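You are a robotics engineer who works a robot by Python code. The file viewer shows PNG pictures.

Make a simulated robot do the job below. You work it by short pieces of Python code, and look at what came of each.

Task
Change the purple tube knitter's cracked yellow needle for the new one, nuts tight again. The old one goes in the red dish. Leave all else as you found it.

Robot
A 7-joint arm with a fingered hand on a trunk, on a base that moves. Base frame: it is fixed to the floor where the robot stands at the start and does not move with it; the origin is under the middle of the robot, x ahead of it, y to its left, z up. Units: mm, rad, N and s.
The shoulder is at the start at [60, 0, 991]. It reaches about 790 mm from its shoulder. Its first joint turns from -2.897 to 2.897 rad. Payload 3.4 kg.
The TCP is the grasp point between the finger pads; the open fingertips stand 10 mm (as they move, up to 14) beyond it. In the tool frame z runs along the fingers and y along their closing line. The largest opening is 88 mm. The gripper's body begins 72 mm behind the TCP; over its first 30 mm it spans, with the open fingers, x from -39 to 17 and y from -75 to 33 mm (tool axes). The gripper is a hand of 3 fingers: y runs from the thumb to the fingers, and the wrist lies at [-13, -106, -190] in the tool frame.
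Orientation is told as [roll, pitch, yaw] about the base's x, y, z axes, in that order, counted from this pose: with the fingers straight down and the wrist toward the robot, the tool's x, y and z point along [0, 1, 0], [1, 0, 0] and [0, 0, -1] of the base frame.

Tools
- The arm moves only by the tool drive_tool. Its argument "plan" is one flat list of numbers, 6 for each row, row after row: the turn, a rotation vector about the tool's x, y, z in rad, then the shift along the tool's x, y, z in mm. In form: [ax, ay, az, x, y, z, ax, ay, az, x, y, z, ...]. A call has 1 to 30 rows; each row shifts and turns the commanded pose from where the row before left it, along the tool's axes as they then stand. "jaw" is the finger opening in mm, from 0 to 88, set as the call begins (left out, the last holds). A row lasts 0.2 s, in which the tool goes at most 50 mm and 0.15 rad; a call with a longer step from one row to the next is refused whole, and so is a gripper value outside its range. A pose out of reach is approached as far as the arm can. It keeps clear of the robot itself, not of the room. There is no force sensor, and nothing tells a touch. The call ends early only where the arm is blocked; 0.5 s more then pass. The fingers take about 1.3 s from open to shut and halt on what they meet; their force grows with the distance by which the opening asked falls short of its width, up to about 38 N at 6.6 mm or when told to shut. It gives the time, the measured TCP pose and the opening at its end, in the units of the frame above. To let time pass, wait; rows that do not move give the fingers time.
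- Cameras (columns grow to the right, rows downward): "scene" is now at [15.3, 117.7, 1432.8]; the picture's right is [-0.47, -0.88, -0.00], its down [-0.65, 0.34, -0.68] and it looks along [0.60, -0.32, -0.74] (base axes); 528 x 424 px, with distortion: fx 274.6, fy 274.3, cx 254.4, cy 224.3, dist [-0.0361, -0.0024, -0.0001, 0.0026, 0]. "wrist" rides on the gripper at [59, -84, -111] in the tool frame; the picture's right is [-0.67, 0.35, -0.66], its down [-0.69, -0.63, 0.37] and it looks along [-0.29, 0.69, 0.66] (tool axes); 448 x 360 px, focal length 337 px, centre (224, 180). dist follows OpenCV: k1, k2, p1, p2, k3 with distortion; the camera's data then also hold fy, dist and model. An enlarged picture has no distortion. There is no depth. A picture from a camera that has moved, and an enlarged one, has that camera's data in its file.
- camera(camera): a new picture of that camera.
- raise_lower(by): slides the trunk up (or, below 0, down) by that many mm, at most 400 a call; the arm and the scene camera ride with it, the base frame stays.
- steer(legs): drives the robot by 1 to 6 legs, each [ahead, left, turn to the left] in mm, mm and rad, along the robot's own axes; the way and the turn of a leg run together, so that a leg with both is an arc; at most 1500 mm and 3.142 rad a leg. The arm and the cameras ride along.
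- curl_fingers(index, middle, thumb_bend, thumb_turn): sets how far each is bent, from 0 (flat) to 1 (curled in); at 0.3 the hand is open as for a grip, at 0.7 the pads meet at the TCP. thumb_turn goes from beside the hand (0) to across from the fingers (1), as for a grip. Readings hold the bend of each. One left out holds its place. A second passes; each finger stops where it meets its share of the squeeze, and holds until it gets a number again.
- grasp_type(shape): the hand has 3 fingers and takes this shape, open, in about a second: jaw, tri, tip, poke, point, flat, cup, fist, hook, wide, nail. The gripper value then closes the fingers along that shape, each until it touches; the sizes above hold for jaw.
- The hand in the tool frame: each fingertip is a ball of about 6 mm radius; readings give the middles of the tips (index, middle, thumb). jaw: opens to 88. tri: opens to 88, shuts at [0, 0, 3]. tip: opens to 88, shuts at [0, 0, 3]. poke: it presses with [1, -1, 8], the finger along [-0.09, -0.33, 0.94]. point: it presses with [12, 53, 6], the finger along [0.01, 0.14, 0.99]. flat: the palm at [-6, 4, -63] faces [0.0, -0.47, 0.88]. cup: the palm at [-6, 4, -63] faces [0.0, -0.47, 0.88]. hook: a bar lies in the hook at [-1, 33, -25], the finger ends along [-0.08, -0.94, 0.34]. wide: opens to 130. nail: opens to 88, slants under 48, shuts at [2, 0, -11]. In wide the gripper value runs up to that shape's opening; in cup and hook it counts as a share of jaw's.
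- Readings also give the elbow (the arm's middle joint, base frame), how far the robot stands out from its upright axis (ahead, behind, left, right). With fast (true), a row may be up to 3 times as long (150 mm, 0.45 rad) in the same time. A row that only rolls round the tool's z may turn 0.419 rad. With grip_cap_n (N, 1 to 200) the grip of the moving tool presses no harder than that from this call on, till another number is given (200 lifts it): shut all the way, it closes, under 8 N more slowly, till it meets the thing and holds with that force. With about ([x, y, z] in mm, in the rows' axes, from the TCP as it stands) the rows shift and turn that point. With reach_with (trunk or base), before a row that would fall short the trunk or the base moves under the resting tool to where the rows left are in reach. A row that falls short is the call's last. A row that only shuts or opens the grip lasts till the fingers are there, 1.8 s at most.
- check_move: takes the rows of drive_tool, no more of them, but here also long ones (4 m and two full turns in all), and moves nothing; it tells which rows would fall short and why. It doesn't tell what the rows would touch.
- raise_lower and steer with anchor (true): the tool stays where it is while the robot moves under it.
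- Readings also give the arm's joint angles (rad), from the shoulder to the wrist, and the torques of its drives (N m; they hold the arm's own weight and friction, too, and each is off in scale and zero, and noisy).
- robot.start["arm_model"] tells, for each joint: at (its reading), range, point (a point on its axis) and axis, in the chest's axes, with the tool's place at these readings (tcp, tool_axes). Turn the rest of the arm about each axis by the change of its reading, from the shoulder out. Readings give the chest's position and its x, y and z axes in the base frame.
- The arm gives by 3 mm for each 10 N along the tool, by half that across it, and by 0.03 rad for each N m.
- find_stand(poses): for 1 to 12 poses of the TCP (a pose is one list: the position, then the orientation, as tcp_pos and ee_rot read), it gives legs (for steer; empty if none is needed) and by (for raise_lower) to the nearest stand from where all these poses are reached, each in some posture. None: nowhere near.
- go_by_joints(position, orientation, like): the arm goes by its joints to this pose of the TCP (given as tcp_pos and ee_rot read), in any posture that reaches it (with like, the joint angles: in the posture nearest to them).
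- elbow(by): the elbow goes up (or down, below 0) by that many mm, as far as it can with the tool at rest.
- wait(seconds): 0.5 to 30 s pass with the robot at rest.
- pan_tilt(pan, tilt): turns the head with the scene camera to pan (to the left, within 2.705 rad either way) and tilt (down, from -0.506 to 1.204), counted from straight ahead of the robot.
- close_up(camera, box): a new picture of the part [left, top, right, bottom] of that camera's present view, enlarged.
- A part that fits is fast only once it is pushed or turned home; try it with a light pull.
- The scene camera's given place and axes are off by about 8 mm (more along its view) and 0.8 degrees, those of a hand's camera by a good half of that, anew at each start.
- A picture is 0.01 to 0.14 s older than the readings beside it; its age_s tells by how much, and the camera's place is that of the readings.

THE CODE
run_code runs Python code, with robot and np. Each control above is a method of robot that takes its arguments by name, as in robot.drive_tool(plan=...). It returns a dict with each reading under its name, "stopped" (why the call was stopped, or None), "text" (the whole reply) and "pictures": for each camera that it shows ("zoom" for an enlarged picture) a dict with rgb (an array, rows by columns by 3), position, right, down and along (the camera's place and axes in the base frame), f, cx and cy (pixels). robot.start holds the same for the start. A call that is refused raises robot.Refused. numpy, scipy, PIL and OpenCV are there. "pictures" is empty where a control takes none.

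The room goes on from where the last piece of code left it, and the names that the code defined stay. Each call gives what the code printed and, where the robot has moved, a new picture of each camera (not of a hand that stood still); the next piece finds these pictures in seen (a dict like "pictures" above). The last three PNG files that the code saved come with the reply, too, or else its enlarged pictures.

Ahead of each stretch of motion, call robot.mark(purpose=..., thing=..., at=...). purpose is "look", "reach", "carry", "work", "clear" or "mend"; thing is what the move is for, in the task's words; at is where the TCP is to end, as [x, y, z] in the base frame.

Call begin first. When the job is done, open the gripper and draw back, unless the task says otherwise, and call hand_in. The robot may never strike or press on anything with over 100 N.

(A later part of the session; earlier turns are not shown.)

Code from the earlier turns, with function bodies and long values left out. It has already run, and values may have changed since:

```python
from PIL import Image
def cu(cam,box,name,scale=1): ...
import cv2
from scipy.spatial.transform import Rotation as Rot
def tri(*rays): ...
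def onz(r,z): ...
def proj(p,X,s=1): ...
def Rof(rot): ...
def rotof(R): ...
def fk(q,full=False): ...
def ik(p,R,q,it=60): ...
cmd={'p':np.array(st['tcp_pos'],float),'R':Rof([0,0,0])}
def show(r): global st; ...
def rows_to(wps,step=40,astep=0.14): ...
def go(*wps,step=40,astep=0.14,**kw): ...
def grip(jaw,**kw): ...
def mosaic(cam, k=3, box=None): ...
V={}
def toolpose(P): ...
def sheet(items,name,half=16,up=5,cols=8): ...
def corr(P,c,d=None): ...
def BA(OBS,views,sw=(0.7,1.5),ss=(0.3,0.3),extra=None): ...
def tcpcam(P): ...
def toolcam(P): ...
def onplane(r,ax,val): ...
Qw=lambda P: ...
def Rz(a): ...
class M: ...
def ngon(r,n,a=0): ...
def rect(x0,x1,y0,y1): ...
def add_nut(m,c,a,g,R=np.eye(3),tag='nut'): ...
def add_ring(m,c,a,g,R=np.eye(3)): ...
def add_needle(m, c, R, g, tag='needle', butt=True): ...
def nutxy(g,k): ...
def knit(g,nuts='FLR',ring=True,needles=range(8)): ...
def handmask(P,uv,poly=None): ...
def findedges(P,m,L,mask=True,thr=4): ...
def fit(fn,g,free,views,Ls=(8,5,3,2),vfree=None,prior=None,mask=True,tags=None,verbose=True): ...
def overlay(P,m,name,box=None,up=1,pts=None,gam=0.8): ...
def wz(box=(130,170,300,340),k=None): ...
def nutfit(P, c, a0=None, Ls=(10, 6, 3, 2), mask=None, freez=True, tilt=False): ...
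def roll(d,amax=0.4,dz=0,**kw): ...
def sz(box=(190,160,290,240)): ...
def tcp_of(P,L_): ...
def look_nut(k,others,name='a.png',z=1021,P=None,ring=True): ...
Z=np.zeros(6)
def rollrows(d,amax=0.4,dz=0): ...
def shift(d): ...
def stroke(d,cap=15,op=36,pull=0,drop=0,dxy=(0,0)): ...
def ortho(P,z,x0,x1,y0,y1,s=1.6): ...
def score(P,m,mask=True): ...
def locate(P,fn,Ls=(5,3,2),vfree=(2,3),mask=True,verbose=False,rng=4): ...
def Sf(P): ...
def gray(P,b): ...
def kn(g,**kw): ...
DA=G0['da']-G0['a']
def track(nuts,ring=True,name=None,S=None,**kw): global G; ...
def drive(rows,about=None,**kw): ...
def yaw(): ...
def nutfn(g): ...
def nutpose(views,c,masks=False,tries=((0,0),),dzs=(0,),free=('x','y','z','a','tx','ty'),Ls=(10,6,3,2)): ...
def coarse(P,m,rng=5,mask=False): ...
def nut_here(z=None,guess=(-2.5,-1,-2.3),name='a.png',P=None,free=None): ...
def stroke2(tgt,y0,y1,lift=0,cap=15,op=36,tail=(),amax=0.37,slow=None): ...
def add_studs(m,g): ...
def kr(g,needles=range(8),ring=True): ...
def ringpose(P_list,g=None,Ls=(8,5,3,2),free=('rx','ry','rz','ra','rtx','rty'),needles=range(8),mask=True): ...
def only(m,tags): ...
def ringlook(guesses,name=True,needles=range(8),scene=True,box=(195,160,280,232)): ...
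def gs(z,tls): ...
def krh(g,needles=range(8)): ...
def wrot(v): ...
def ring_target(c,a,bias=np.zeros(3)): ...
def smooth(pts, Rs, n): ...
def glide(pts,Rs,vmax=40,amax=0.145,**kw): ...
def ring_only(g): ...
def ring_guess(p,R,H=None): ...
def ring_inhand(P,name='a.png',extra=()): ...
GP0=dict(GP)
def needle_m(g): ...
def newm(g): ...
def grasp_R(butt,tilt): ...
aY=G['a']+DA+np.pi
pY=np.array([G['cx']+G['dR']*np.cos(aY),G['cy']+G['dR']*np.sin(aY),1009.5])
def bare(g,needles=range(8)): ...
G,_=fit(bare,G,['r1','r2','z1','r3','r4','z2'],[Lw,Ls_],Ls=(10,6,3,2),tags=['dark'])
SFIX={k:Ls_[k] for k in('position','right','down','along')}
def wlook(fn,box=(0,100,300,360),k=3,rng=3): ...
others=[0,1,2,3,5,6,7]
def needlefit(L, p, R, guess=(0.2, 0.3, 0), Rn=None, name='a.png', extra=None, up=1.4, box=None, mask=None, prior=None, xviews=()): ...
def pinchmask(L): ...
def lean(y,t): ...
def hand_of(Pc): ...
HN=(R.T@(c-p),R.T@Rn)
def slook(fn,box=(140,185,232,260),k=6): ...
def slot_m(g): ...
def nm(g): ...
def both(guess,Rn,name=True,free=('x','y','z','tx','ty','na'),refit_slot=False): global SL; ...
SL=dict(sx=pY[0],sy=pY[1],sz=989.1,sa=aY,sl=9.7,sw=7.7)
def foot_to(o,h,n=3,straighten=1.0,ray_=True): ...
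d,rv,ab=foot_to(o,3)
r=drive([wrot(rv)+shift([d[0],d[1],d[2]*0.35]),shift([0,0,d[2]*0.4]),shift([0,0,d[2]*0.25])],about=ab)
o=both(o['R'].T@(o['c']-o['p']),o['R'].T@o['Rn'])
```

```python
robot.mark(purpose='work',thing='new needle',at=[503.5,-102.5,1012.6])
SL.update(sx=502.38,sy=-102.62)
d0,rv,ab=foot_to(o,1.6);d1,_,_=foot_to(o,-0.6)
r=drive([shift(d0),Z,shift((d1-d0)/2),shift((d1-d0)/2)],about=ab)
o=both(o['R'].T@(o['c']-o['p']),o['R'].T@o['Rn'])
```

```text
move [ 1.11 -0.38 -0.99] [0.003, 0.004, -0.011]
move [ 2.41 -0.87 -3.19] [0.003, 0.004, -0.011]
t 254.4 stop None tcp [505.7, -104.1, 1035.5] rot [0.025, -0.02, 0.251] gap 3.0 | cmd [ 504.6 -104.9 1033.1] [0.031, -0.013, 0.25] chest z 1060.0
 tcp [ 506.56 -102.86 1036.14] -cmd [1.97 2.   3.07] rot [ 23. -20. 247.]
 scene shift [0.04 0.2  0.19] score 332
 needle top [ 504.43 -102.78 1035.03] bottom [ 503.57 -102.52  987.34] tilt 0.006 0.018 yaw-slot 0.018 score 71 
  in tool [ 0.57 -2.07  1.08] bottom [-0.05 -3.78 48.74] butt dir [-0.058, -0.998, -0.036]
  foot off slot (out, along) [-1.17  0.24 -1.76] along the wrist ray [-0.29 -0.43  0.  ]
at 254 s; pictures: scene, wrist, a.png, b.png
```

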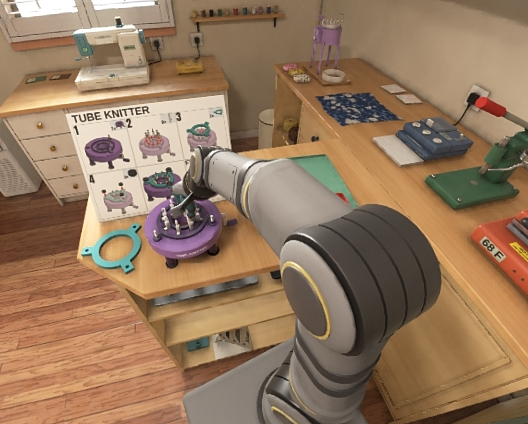

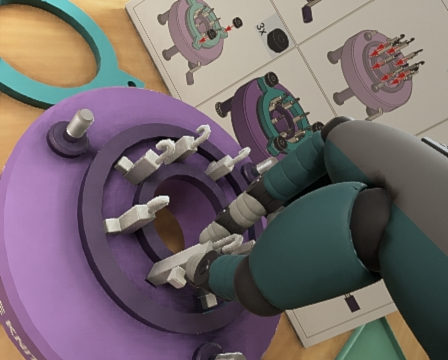

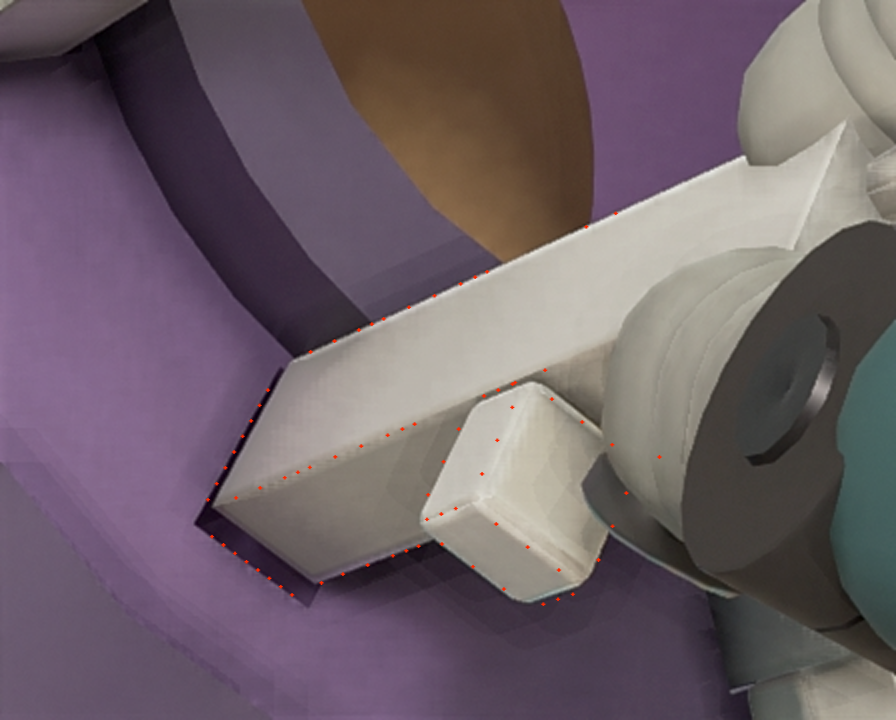

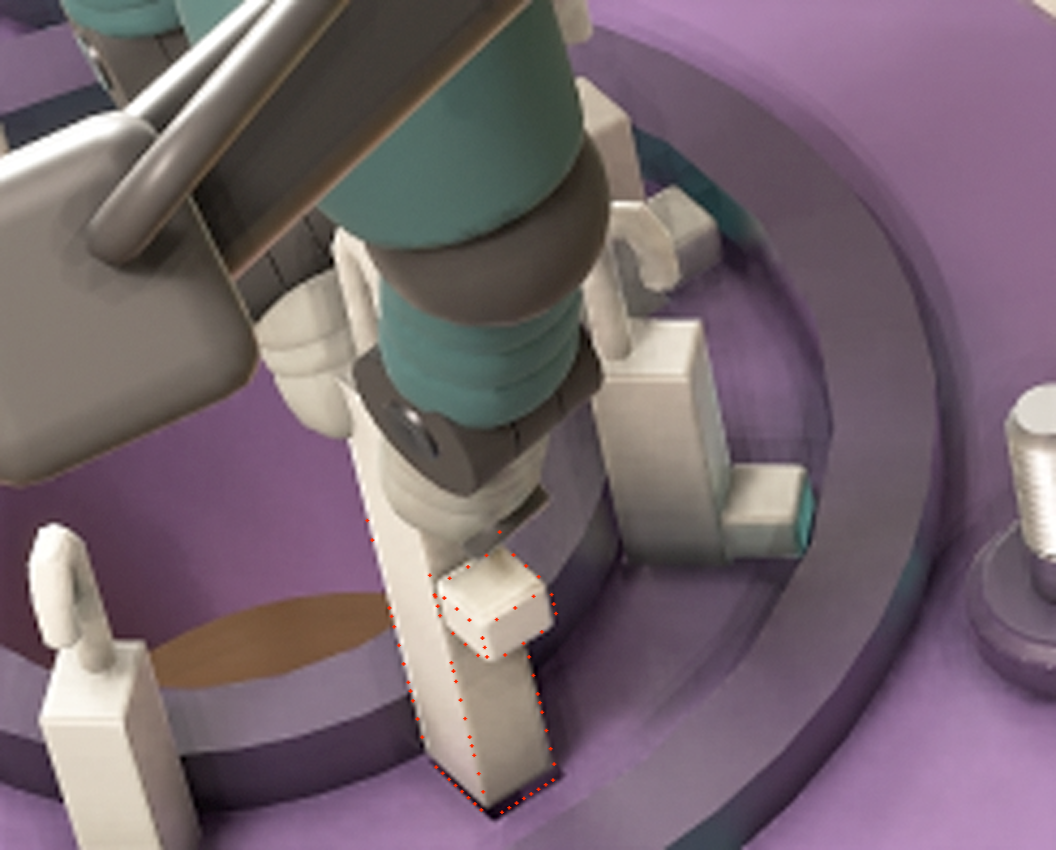

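```python
OUT=Rz(aY)[:,0];ALG=Rz(aY)[:,1];zprevZ=o['Zw']
def gaps(name='a.png'):
    P,Lw,p,R=wlook(lambda:only(bare(G,others),['needle','stud','dark']))
    Zw=wz((125,228,215,300));Zw.update({k:Lw[k] for k in SFIX});overlay(Zw,slot_m(SL),name,box=(70,130,320,330),up=4)
    a=gray(zprevZ,(140,170,300,260));b=gray(Zw,(140,170,300,260));print(' needle shift in hand px',np.round(cv2.phaseCorrelate(a,b,cv2.createHanningWindow(a.shape[::-1],cv2.CV_32F))[0],2))
    return Zw,p,R
p_prev=o['p']
r=drive([shift(0.65*OUT),Z,shift([0,0,-0.8])])
Zw,p,R=gaps();print((p-p_prev)@Rz(aY))
```

```text
t 255.3 stop None tcp [505.0, -103.6, 1035.1] rot [0.025, -0.02, 0.251] gap 3.0 | cmd [ 504.  -105.  1032.3] [0.031, -0.013, 0.25] chest z 1060.0
 tcp [ 505.34 -102.62 1034.69] -cmd [1.38 2.43 2.42] rot [ 23. -19. 248.]
 needle shift in hand px [0.82 0.53]
[ 1.1  -0.58 -1.45]
at 255 s; pictures: scene, wrist, a.png
```

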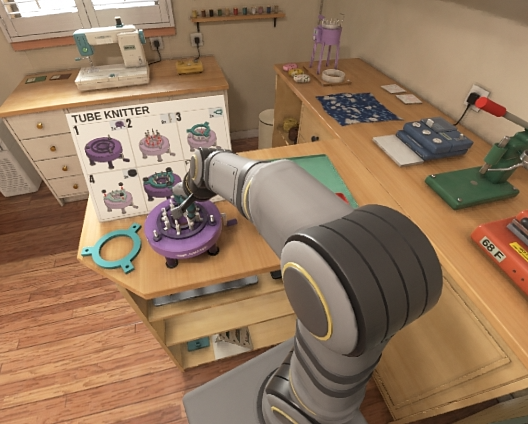

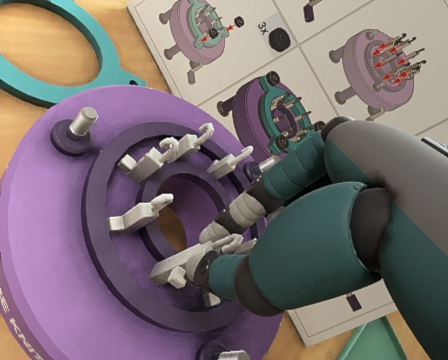

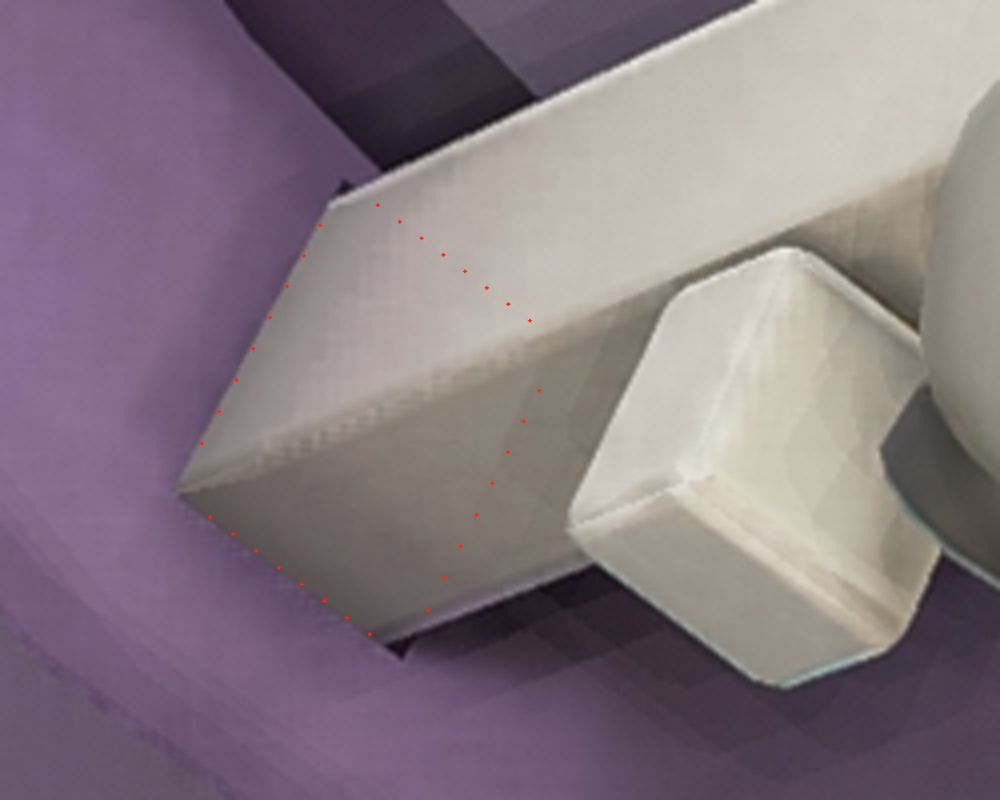

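```python
p_prev=p
r=drive([shift([0,0,-1.5]),shift(-0.15*OUT+0.15*ALG+[0,0,-2.5])])
Zw,p,R=gaps();print((p-p_prev)@Rz(aY))
```

```text
t 256.2 stop None tcp [504.9, -105.8, 1030.6] rot [0.022, -0.019, 0.249] gap 3.0 | cmd [ 504.2 -105.1 1028.3] [0.031, -0.013, 0.25] chest z 1060.0
 tcp [ 505.48 -104.18 1031.63] -cmd [1.33 0.97 3.36] rot [ 22. -20. 247.]
 needle shift in hand px [-7.87 -3.59]
[ 0.31  1.54 -3.06]
at 256 s; pictures: scene, wrist, a.png
```

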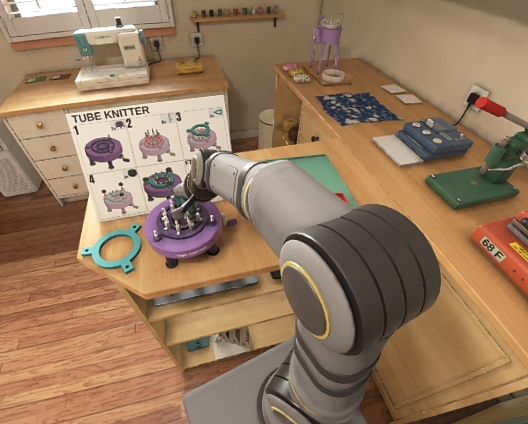

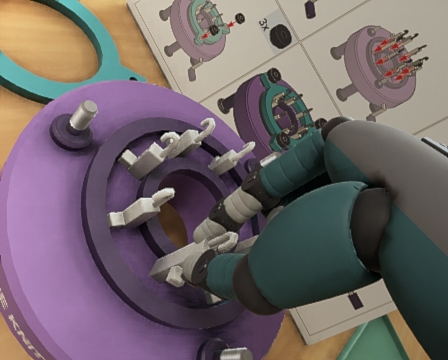

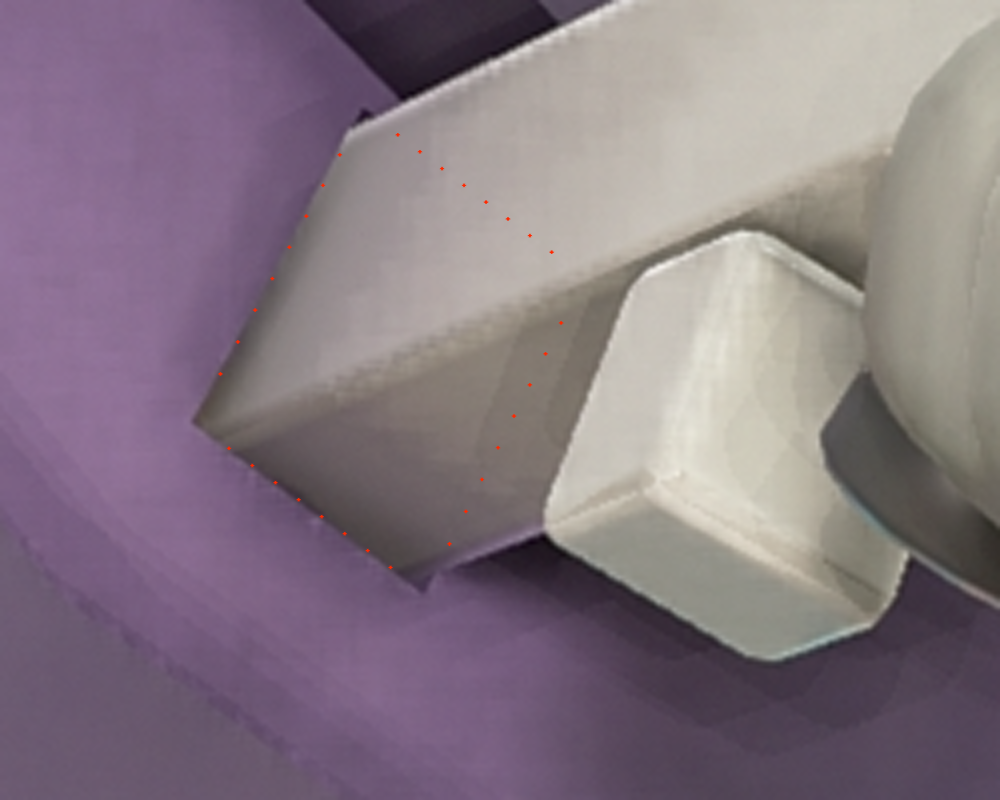

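```python
r=drive([shift([-0.1,0.6,-2.5]),shift([0,0,-4]),shift([0,0,-4]),shift([0,0,-4]),shift([0,0,-3]),shift([0,0,-1.8])]);print(r['fingertips'])
P,Lw,p,R=wlook(lambda:only(bare(G,others),['needle','stud','dark']));overlay(Lw,bare(G),'a.png',up=1.4)
```

```text
t 257.9 stop None tcp [505.2, -104.7, 1012.1] rot [0.025, -0.021, 0.25] gap 4.7 | cmd [ 504.1 -104.5 1009. ] [0.031, -0.013, 0.25] chest z 1059.9
[[1.2, 5.0, 3.9], [-6.7, -2.3, -49.5], [1.1, -11.0, 2.5]]
 tcp [ 505.98 -103.61 1012.37] -cmd [1.93 0.94 3.41] rot [ 26. -17. 247.]
at 258 s; pictures: scene, wrist, a.png
```

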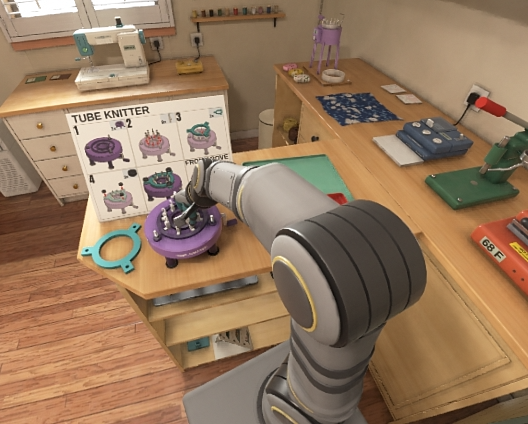

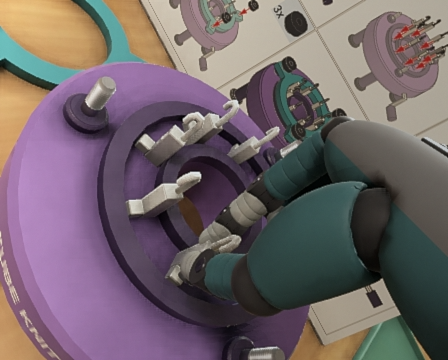

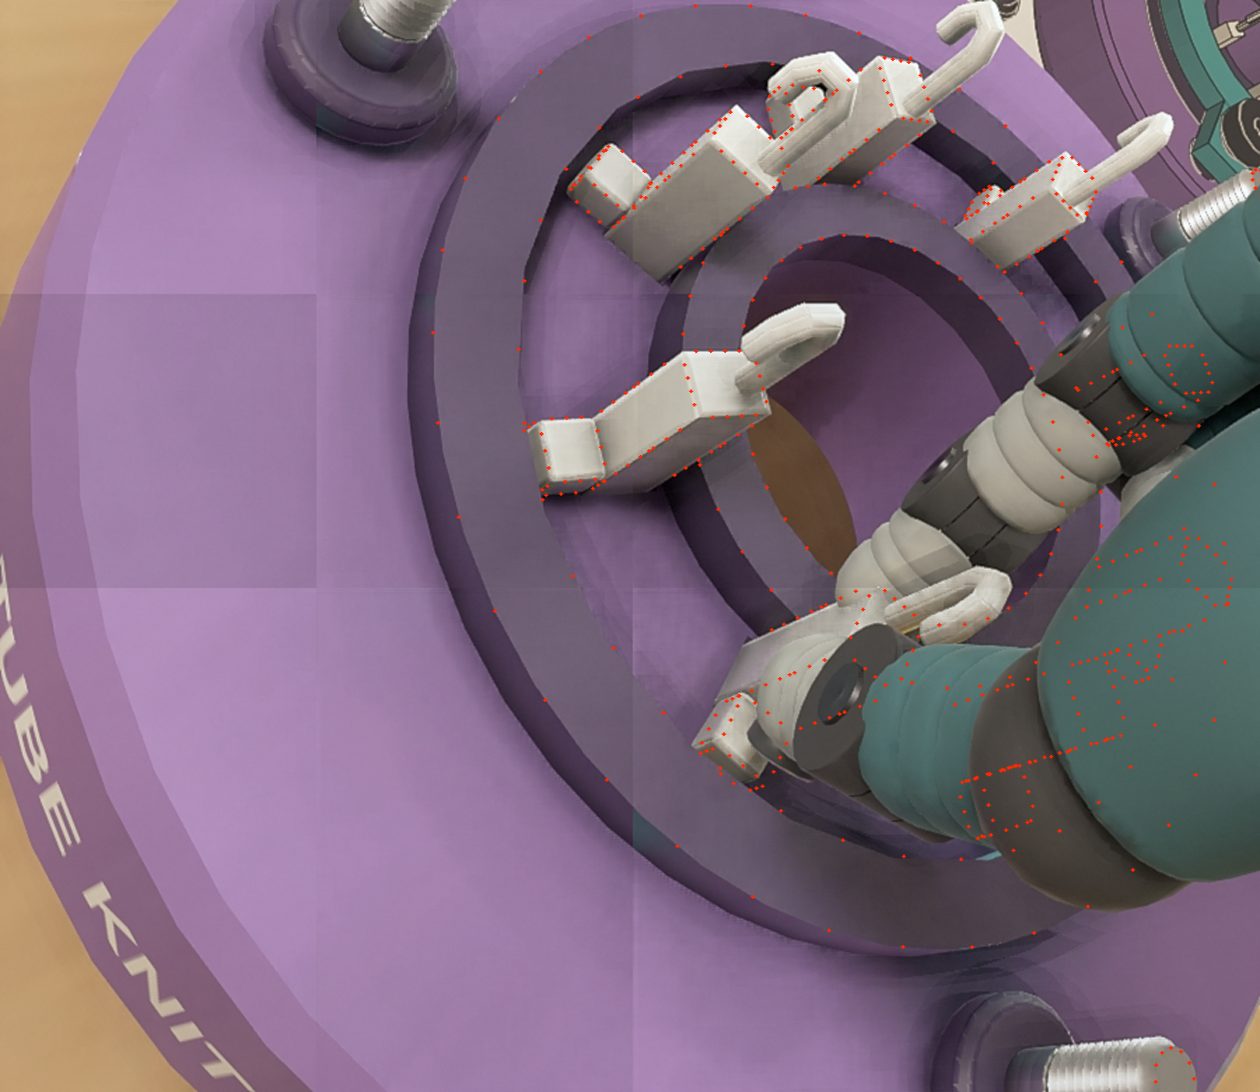

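```python
r=drive([shift([0,0,-1.0])])
robot.mark(purpose='clear',thing='new needle',at=[505,-100,1065])
r=drive([Z,shift([0,0,10]),shift([0,0,20]),shift([0,3,24])],jaw=24)
P,Lw,p,R=wlook(lambda:only(bare(G,others),['needle','stud','dark']));overlay(Lw,bare(G),'a.png',up=1.4)
Ls_=slook(lambda:only(bare(G,others),['needle','stud','dark']));overlay(Ls_,bare(G),'b.png',up=1.8)
for i in range(8):
    R_=Rz(G['a']+DA+i*np.pi/4);c=np.array([G['cx'],G['cy'],0])+R_@[G['dR'],0,G['dz']];g=dict(G);g.update(x=c[0],y=c[1],z=c[2],tx=0,ty=0,na=G['a']+DA+i*np.pi/4)
    def f_(g): m=needle_m(g);m.S+=bare(G,[j for j in range(8) if j!=i]).S;return m
    g,_=fit(f_,g,['z'],[Lw,Ls_],Ls=(5,3,2),verbose=False);print(i,round(g['z']-G['dz'],2),end='; ')
```

```text
t 258.4 stop None tcp [504.8, -104.8, 1011.7] rot [0.025, -0.021, 0.25] gap 6.0 | cmd [ 504.1 -104.5 1008. ] [0.031, -0.013, 0.25] chest z 1060.0
t 260.8 stop None tcp [503.3, -100.0, 1063.5] rot [0.024, -0.019, 0.247] gap 24.6 | cmd [ 504.1 -101.5 1062. ] [0.031, -0.013, 0.25] chest z 1059.9
 tcp [ 503.82  -98.79 1064.96] -cmd [-0.23  2.75  3.  ] rot [ 24. -17. 248.]
 scene shift [0.03 0.17 0.17] score 359
0 0.08; 1 -0.02; 2 -0.11; 3 -0.12; 4 -0.1; 5 0.1; 6 0.03; 7 -0.89;
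at 261 s; pictures: scene, wrist, a.png, b.png
```

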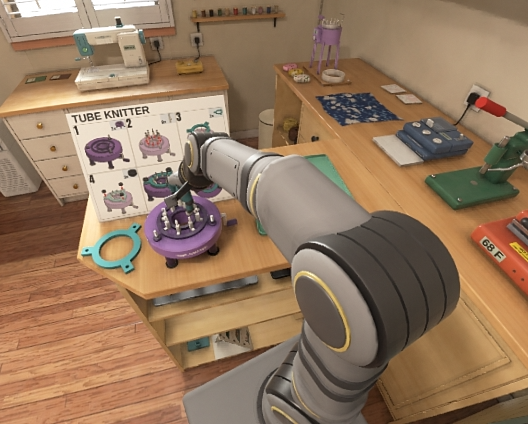

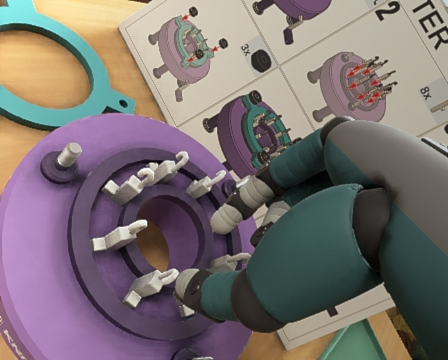

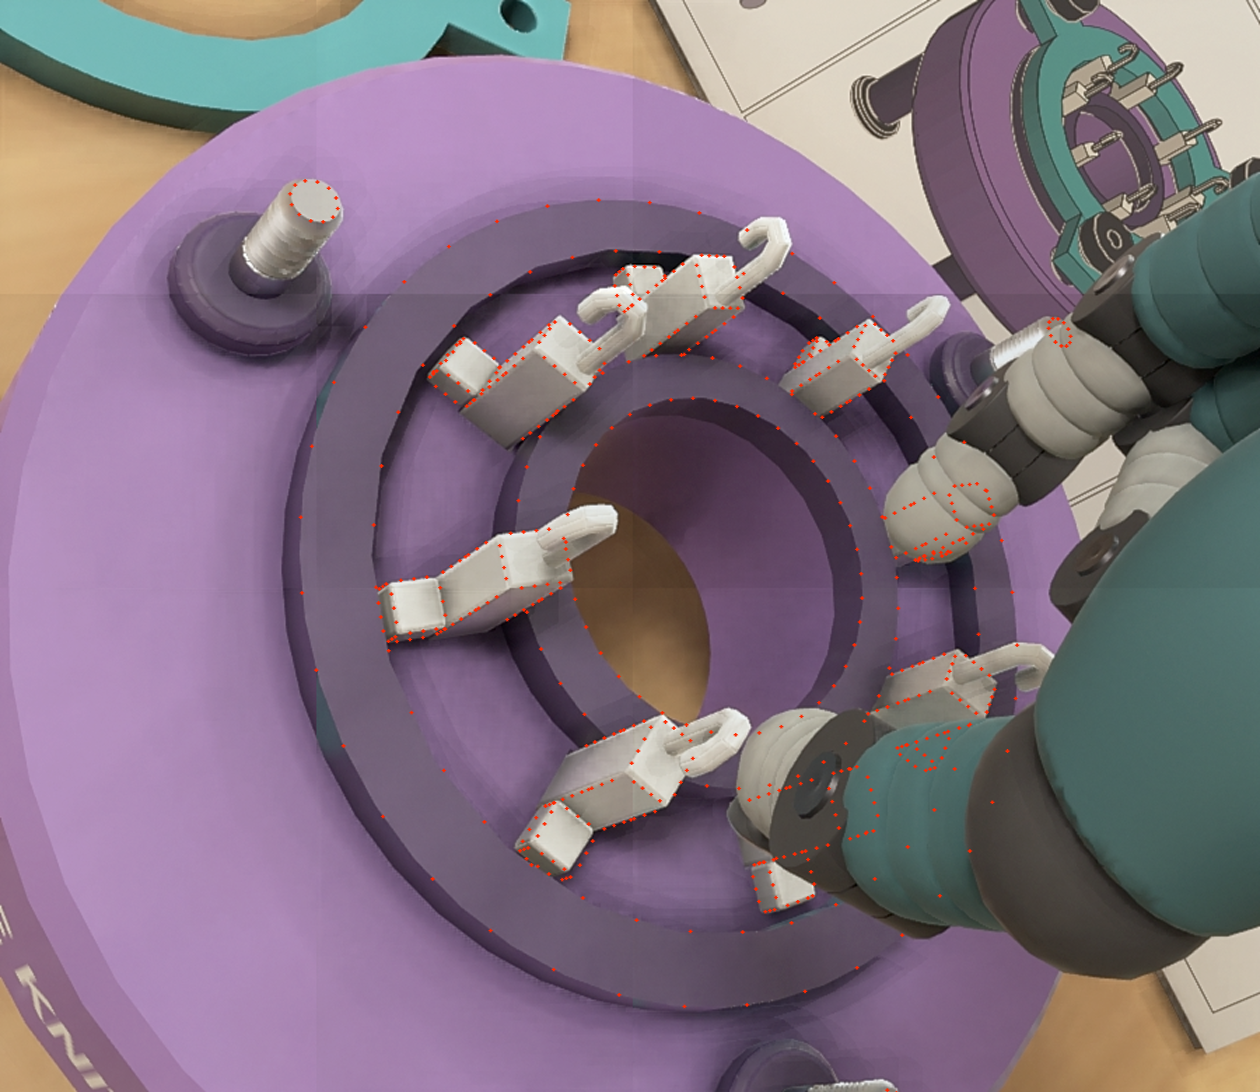

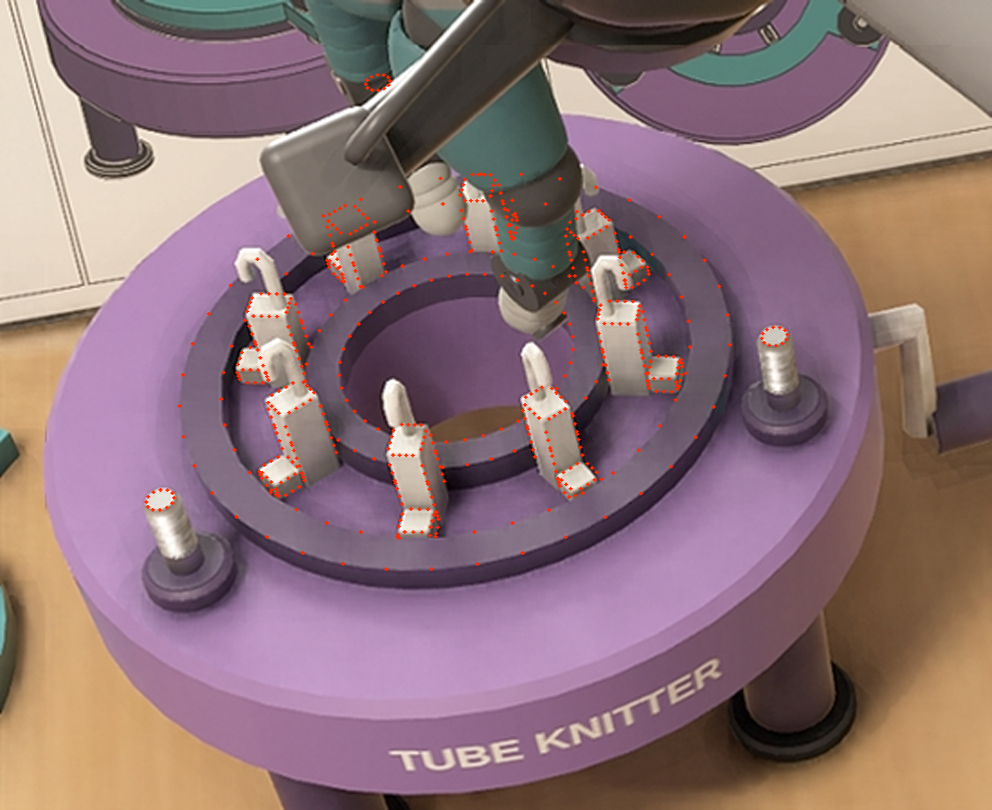

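```python
aT=GP0['ra']-2*np.pi/3;yT=aT+np.pi/2;pT2=np.array([GP0['rx']+76*np.cos(aT),GP0['ry']+76*np.sin(aT),911.8]);print(pT2,yT)
robot.mark(purpose='reach',thing='ring',at=pT2.tolist())
r=robot.grasp_type(shape='jaw');show(r)
B2=np.array([1.3,1.8,3.0]);RT=lean(yT,-0.05)
pts=[[515,10,1075],pT2-B2+[0,2,110],pT2-B2+[0,0,26]];Rs=[lean(-0.7,0),RT,RT]
print(robot.check_move(plan=[float(x) for x in np.ravel(smooth(pts,Rs,20))]+[0,0,0,0,0,26])['text'])
r=glide(pts,Rs,vmax=40,amax=0.148,jaw=38)
GRp=dict(GP0);GRp.update(rtx=0,rty=0,rz=910)
P,Lw,p,R=wlook(lambda:ring_only(GRp),box=(0,0,300,360),k=2,rng=5);print(p-pT2);overlay(Lw,ring_only(GRp),'a.png',up=1.5)
```

```text
[528.28  73.24 911.8 ] -1.3730178430414672
t 261.7 stop None tcp [503.4, -100.1, 1063.5] rot [0.025, -0.02, 0.249] gap 78.9 | cmd [ 504.1 -101.5 1062. ] [0.031, -0.013, 0.25] chest z 1060.0
every row is in reach
fingertips at the last pose, as now bent (base frame): [[542.0, 24.0, 908.0], [528.0, 22.0, 908.0], [517.0, 120.0, 909.0]]
t 265.8 stop None tcp [527.4, 74.0, 937.6] rot [-0.047, -0.004, -1.372] gap 37.5 | cmd [527.   71.4 934.8] [-0.05, 0.0, -1.373] chest z 1060.7
 tcp [526.91  71.83 938.33] -cmd [-0.07  0.38  3.53] rot [  -49.    -4. -1373.]
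[-1.37 -1.42 26.53]
at 266 s; pictures: scene, wrist, a.png
```

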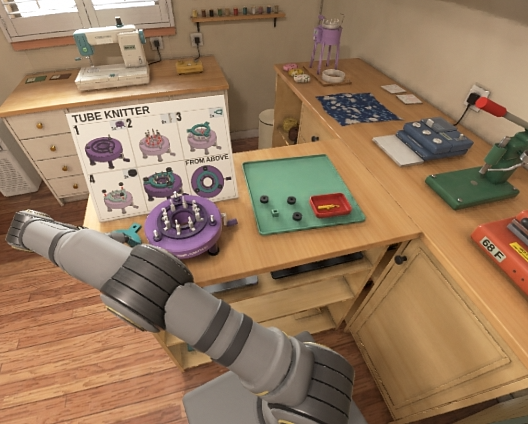

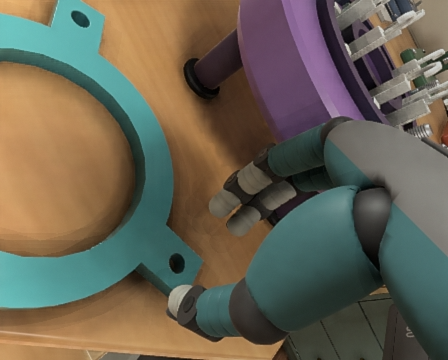

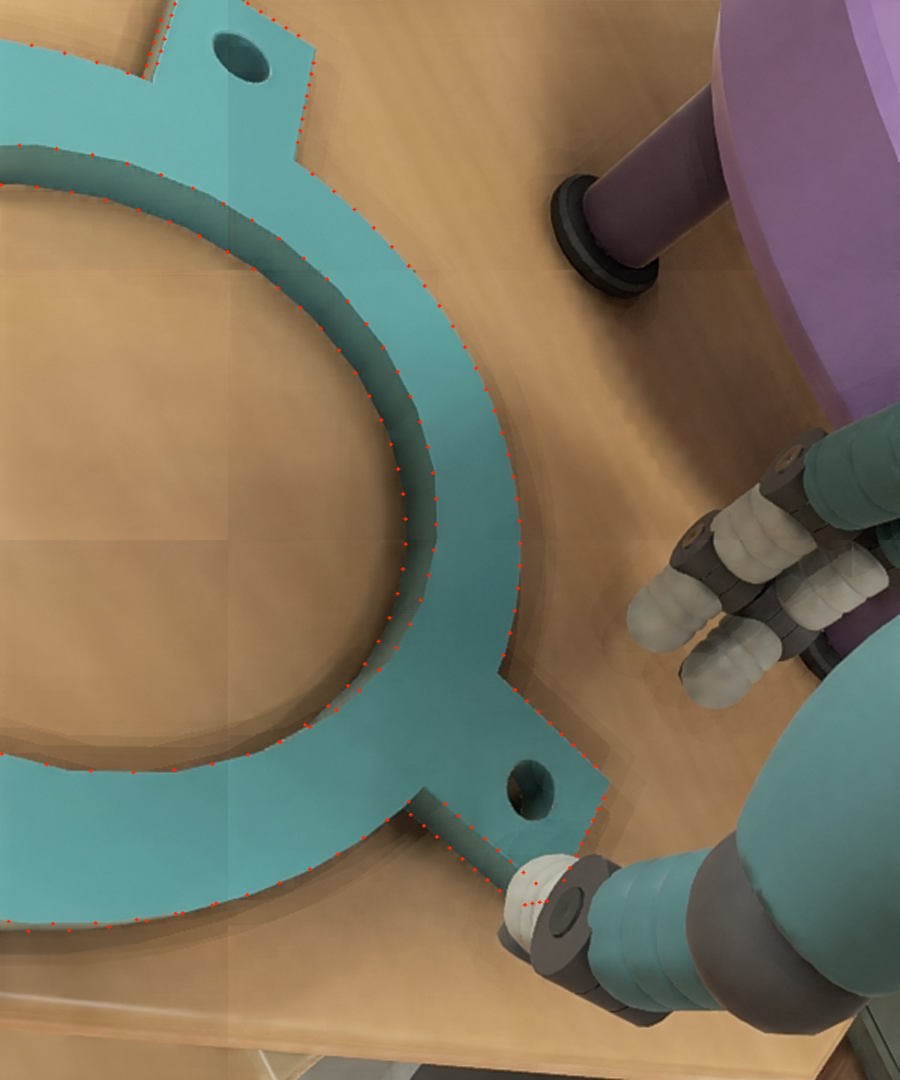

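```python
r=drive([shift([1.3,0.9,-12]),shift([0,0,-10]),shift([0,0,-4.5])])
P,Lw,p,R=wlook(lambda:ring_only(GRp),box=(0,0,300,360),k=2,rng=5);print(p-pT2,R.T@(pT2-p));overlay(Lw,ring_only(GRp),'a.png',up=1.5)
```

```text
t 266.9 stop None tcp [529.4, 71.6, 910.8] rot [-0.049, -0.005, -1.371] gap 37.5 | cmd [528.3  72.3 908.3] [-0.05, 0.0, -1.373] chest z 1060.7
 tcp [528.73  72.25 911.33] -cmd [ 0.45 -0.09  3.03] rot [  -51.    -5. -1373.]
[ 0.45 -0.99 -0.47] [-0.27 -1.06 -0.46]
at 267 s; pictures: scene, wrist, a.png
```

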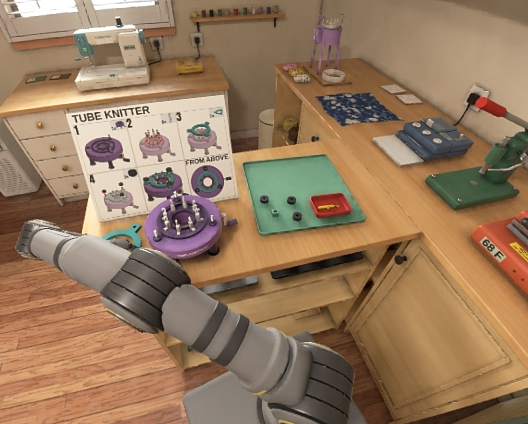

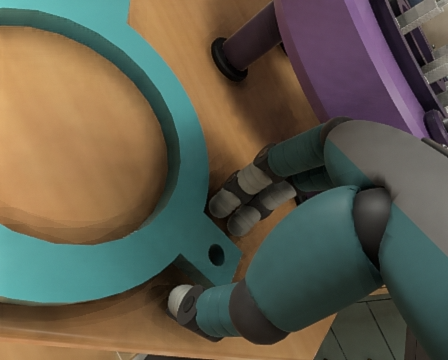

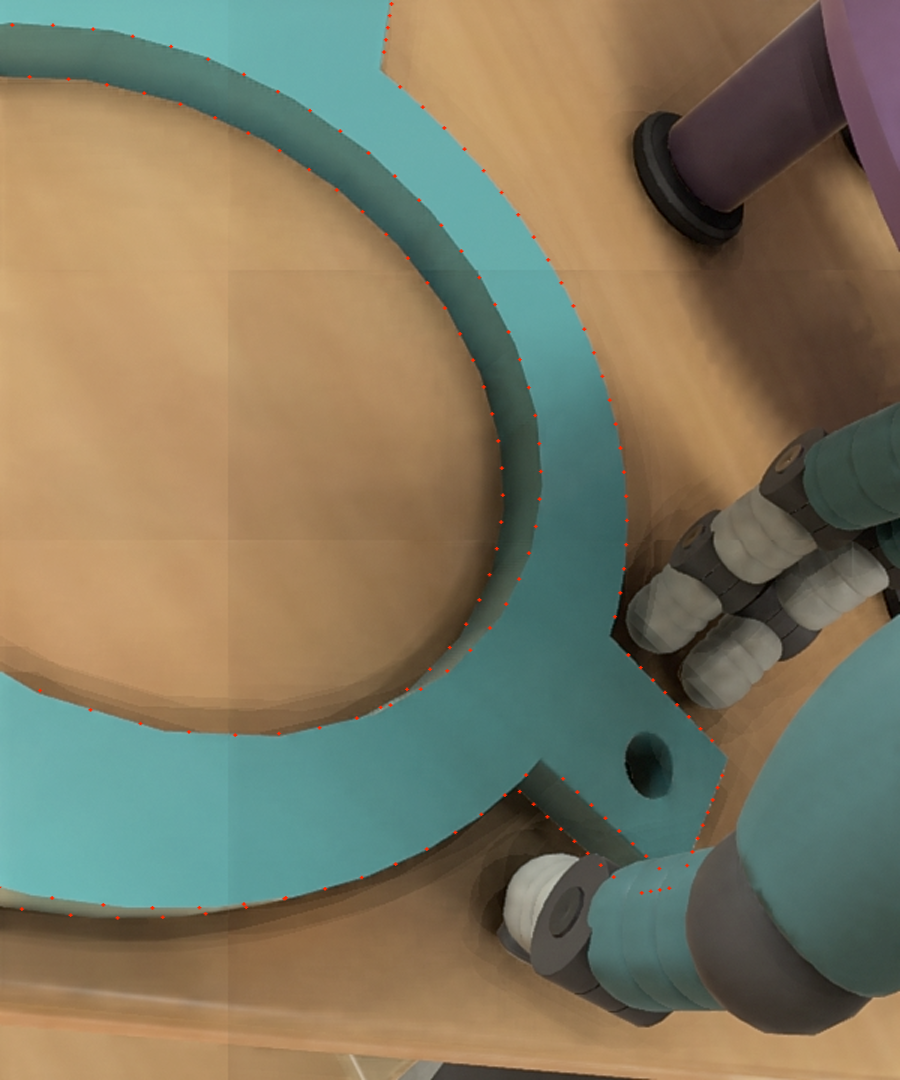

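```python
cu('scene',(60,130,360,330),'a.png',1) if False else None
Pw=robot.camera(camera='wrist')['pictures']['wrist'];Ps=robot.camera(camera='scene')['pictures']['scene']
Image.fromarray(Pw['rgb']).resize((896,720),Image.BICUBIC).save('a.png');Image.fromarray(Ps['rgb']).resize((1056,848),Image.BICUBIC).save('b.png')
```

```text
at 267 s; pictures: a.png, b.png
```

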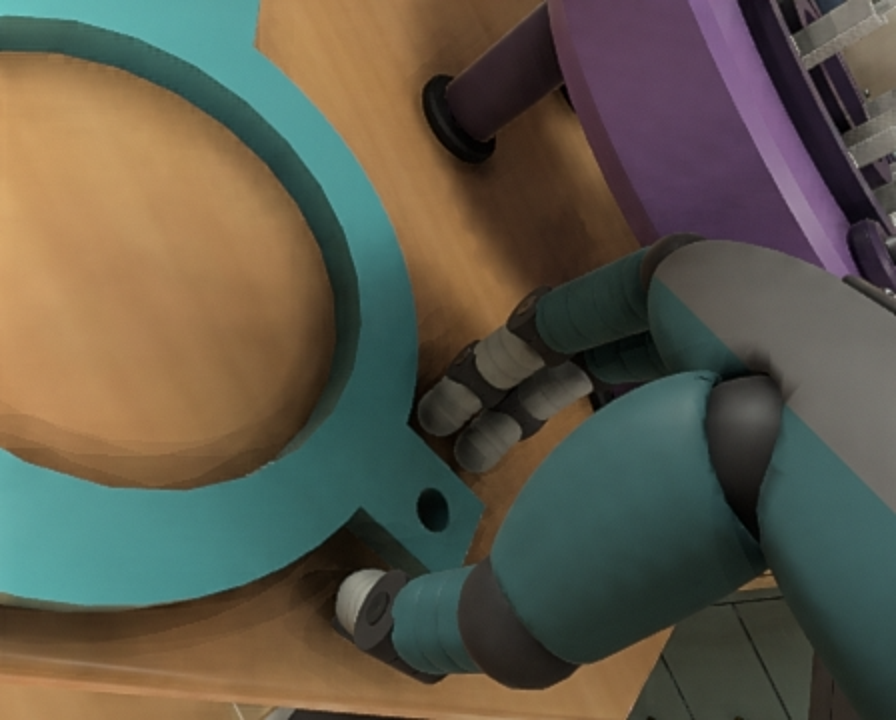

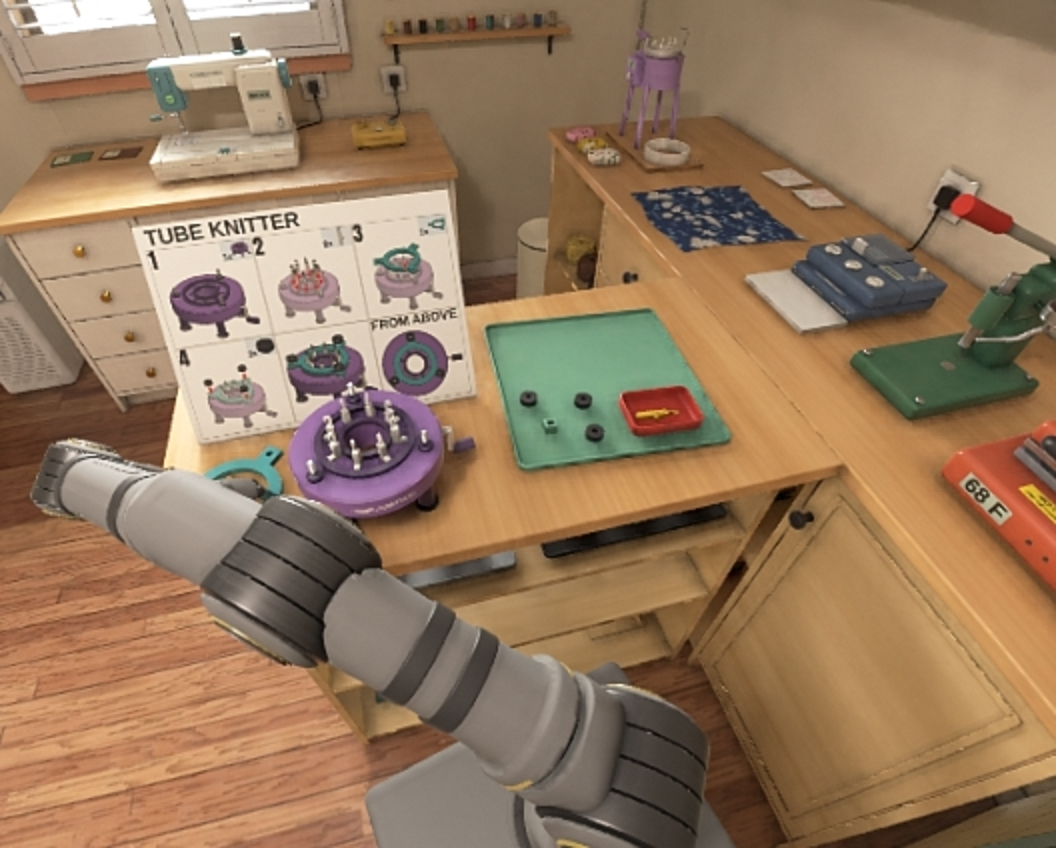

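```python
robot.mark(purpose='carry',thing='ring',at=[496.5,-153.5,1006])
r=grip(0,grip_cap_n=200);print(r['fingertips'])
P=mosaic('wrist',2);Pc=Qw(P);p,R=hand_of(Pc)
c=np.array([GRp['rx'],GRp['ry'],GRp['rz']]);HOLD=(R.T@(c-p),R.T@Rz(GRp['ra']));print(HOLD)
g,H,p,R=ring_inhand(P)
print(H)
```

```text
t 267.7 stop None tcp [529.4, 71.2, 911.1] rot [-0.05, -0.007, -1.372] gap 20.9 | cmd [528.3  72.3 908.3] [-0.05, 0.0, -1.373] chest z 1060.7
[[4.5, 17.3, 3.9], [-9.3, 14.7, 4.3], [-0.4, -20.0, 2.7]]
(array([75.84, -1.07, -1.96]), array([[ 0.5 ,  0.86, -0.05],
       [ 0.87, -0.5 ,  0.01],
       [-0.02, -0.05, -1.  ]]))
 tcp [528.64  72.24 911.87] -cmd [ 0.36 -0.1   3.57] ring {'rx': 602.699, 'ry': 88.907, 'rz': 910.214, 'ra': -0.863, 'rtx': -0.0, 'rty': -0.0} score 109 
 centre in tool [75.87 -1.8  -2.18] normal [-0.051, 0.006, -0.999]
(array([75.87, -1.8 , -2.18]), array([[ 0.49,  0.87, -0.05],
       [ 0.87, -0.49,  0.01],
       [-0.02, -0.05, -1.  ]]))
at 268 s; pictures: scene, wrist, a.png
```

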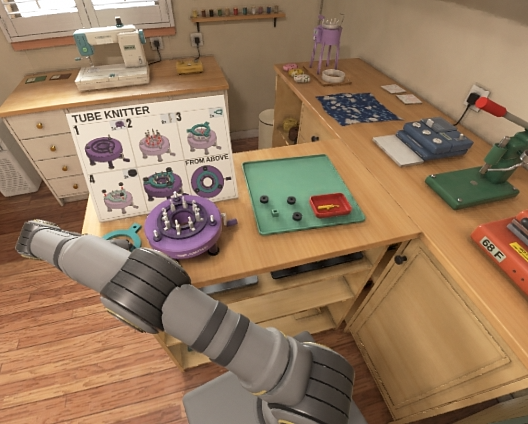

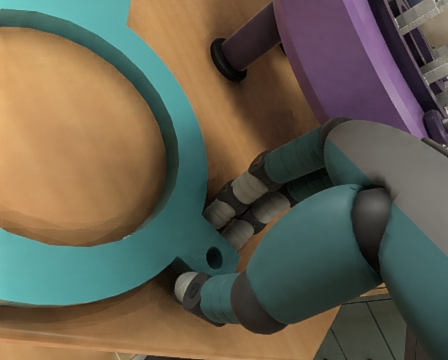

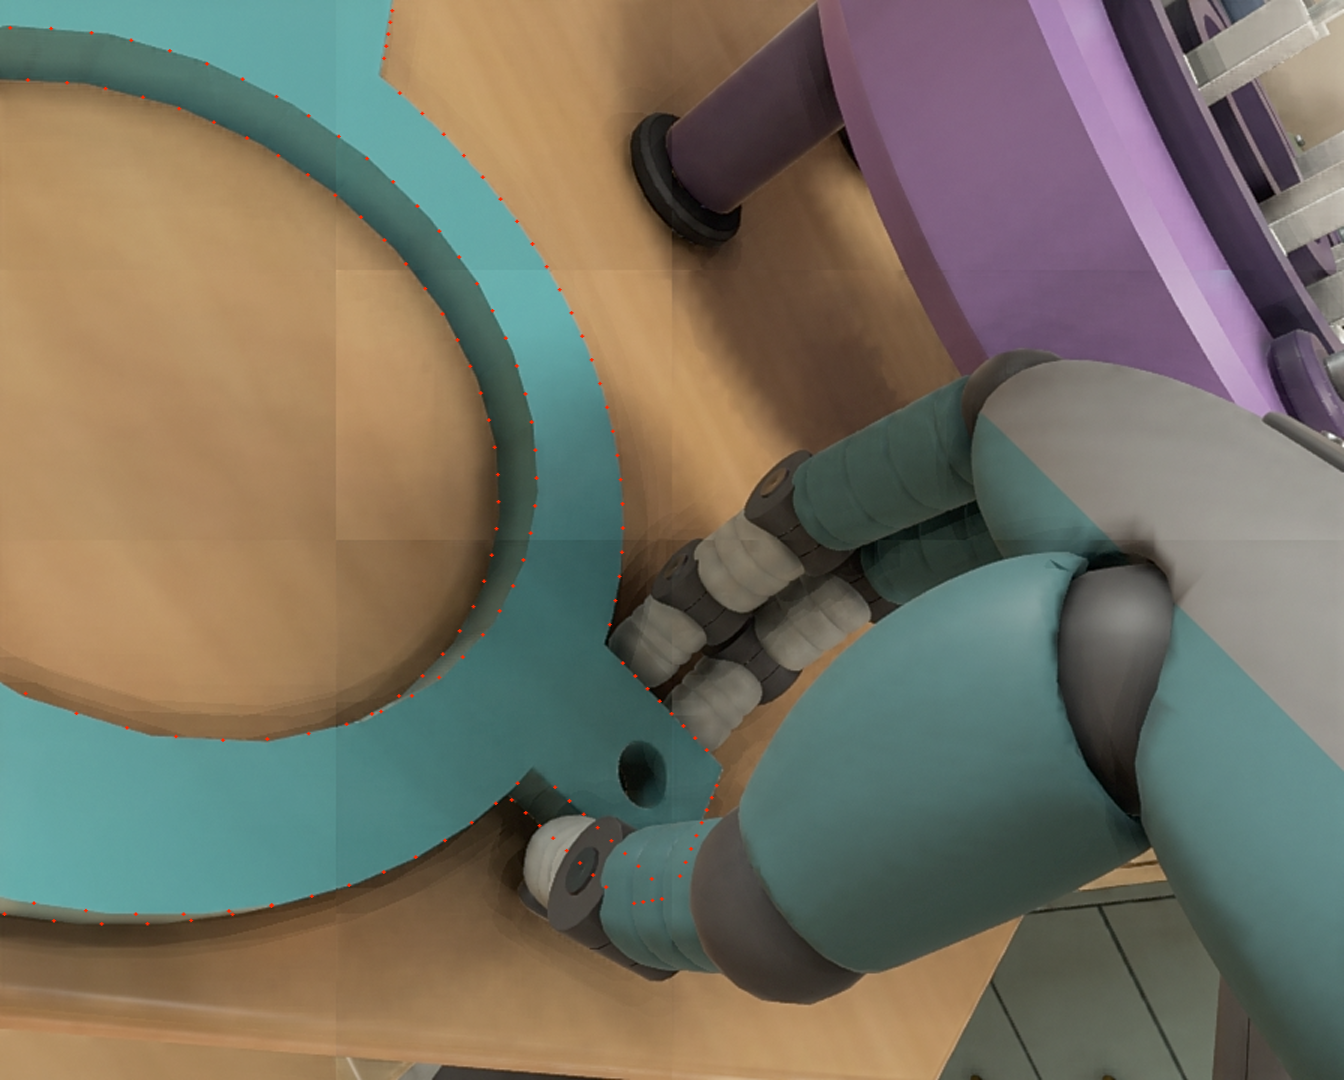

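```python
HOLD=H
piv=np.array([0,0,3.]);D=Rot.from_rotvec([0,-0.035,0]).as_matrix()
Hs=(piv+D@(HOLD[0]-piv),D@HOLD[1]);H0=HOLD;HOLD=Hs
pt,Rt=ring_target([G['cx'],G['cy'],1056],G['a'],np.array([1.0,1.0,3.2]));print(pt,rotof(Rt))
p0=cmd['p'].copy();R0=cmd['R'].copy()
from scipy.spatial.transform import Slerp
sl=Slerp([0,1],Rot.from_matrix([R0,Rt]))
pts=[p0+[0,3,70],p0+[0,2,140],(p0+pt)/2*[1,1,0]+[0,0,1076],pt+[2,14,14],pt]
Rs=[R0,sl([0.03]).as_matrix()[0],sl([0.5]).as_matrix()[0],sl([0.95]).as_matrix()[0],Rt]
rows=smooth(pts,Rs,15);rows=np.array(rows);print(np.linalg.norm(rows[:,3:],axis=1).round(0),np.linalg.norm(rows[:,:3],axis=1).round(3))
print(robot.check_move(plan=[float(x) for x in rows.ravel()])['text'])
# path of the ring
p=p0.copy();R=R0.copy()
for row in rows:
    p=p+R@row[3:];R=R@Rot.from_rotvec(row[:3]).as_matrix();c=p+R@H0[0]+[0,0,3];print(p.round(0),c.round(0),round(np.hypot(c[0]-G['cx'],c[1]-G['cy'])))
```

```text
[ 497.66 -155.37 1054.48] [-0.02 -0.01 -0.62]
[ 9. 19. 30. 32. 34. 20. 21. 34. 38. 33. 31. 31. 28. 17.  9.] [0.   0.   0.   0.01 0.01 0.03 0.09 0.09 0.09 0.09 0.1  0.1  0.1  0.05 0.02]
every row is in reach
fingertips at the last pose, as now bent (base frame): [[515.0, -160.0, 1053.0], [504.0, -170.0, 1053.0], [482.0, -143.0, 1053.0]]
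[528.  73. 917.] [602.  90. 918.] 191
[528.  74. 936.] [602.  91. 937.] 192
[528.  75. 966.] [602.  92. 967.] 193
[528.  75. 997.] [602.  92. 999.] 194
[ 528.   75. 1031.] [ 602.   93. 1033.] 194
[ 528.   74. 1051.] [ 601.   93. 1052.] 194
[ 526.   56. 1061.] [ 597.   82. 1063.] 182
[ 522.   23. 1070.] [ 590.   56. 1072.] 155
[ 517.  -14. 1075.] [ 582.   24. 1077.] 122
[ 512.  -47. 1076.] [ 574.   -3. 1079.] 94
[ 508.  -77. 1075.] [ 565.  -27. 1078.] 68
[ 504. -108. 1073.] [ 556.  -52. 1077.] 42
[ 501. -135. 1070.] [ 547.  -75. 1073.] 17
[ 498. -150. 1062.] [ 542.  -87. 1066.] 4
[ 498. -155. 1054.] [ 540.  -92. 1058.] 2
at 268 s; pictures: scene, wrist
```

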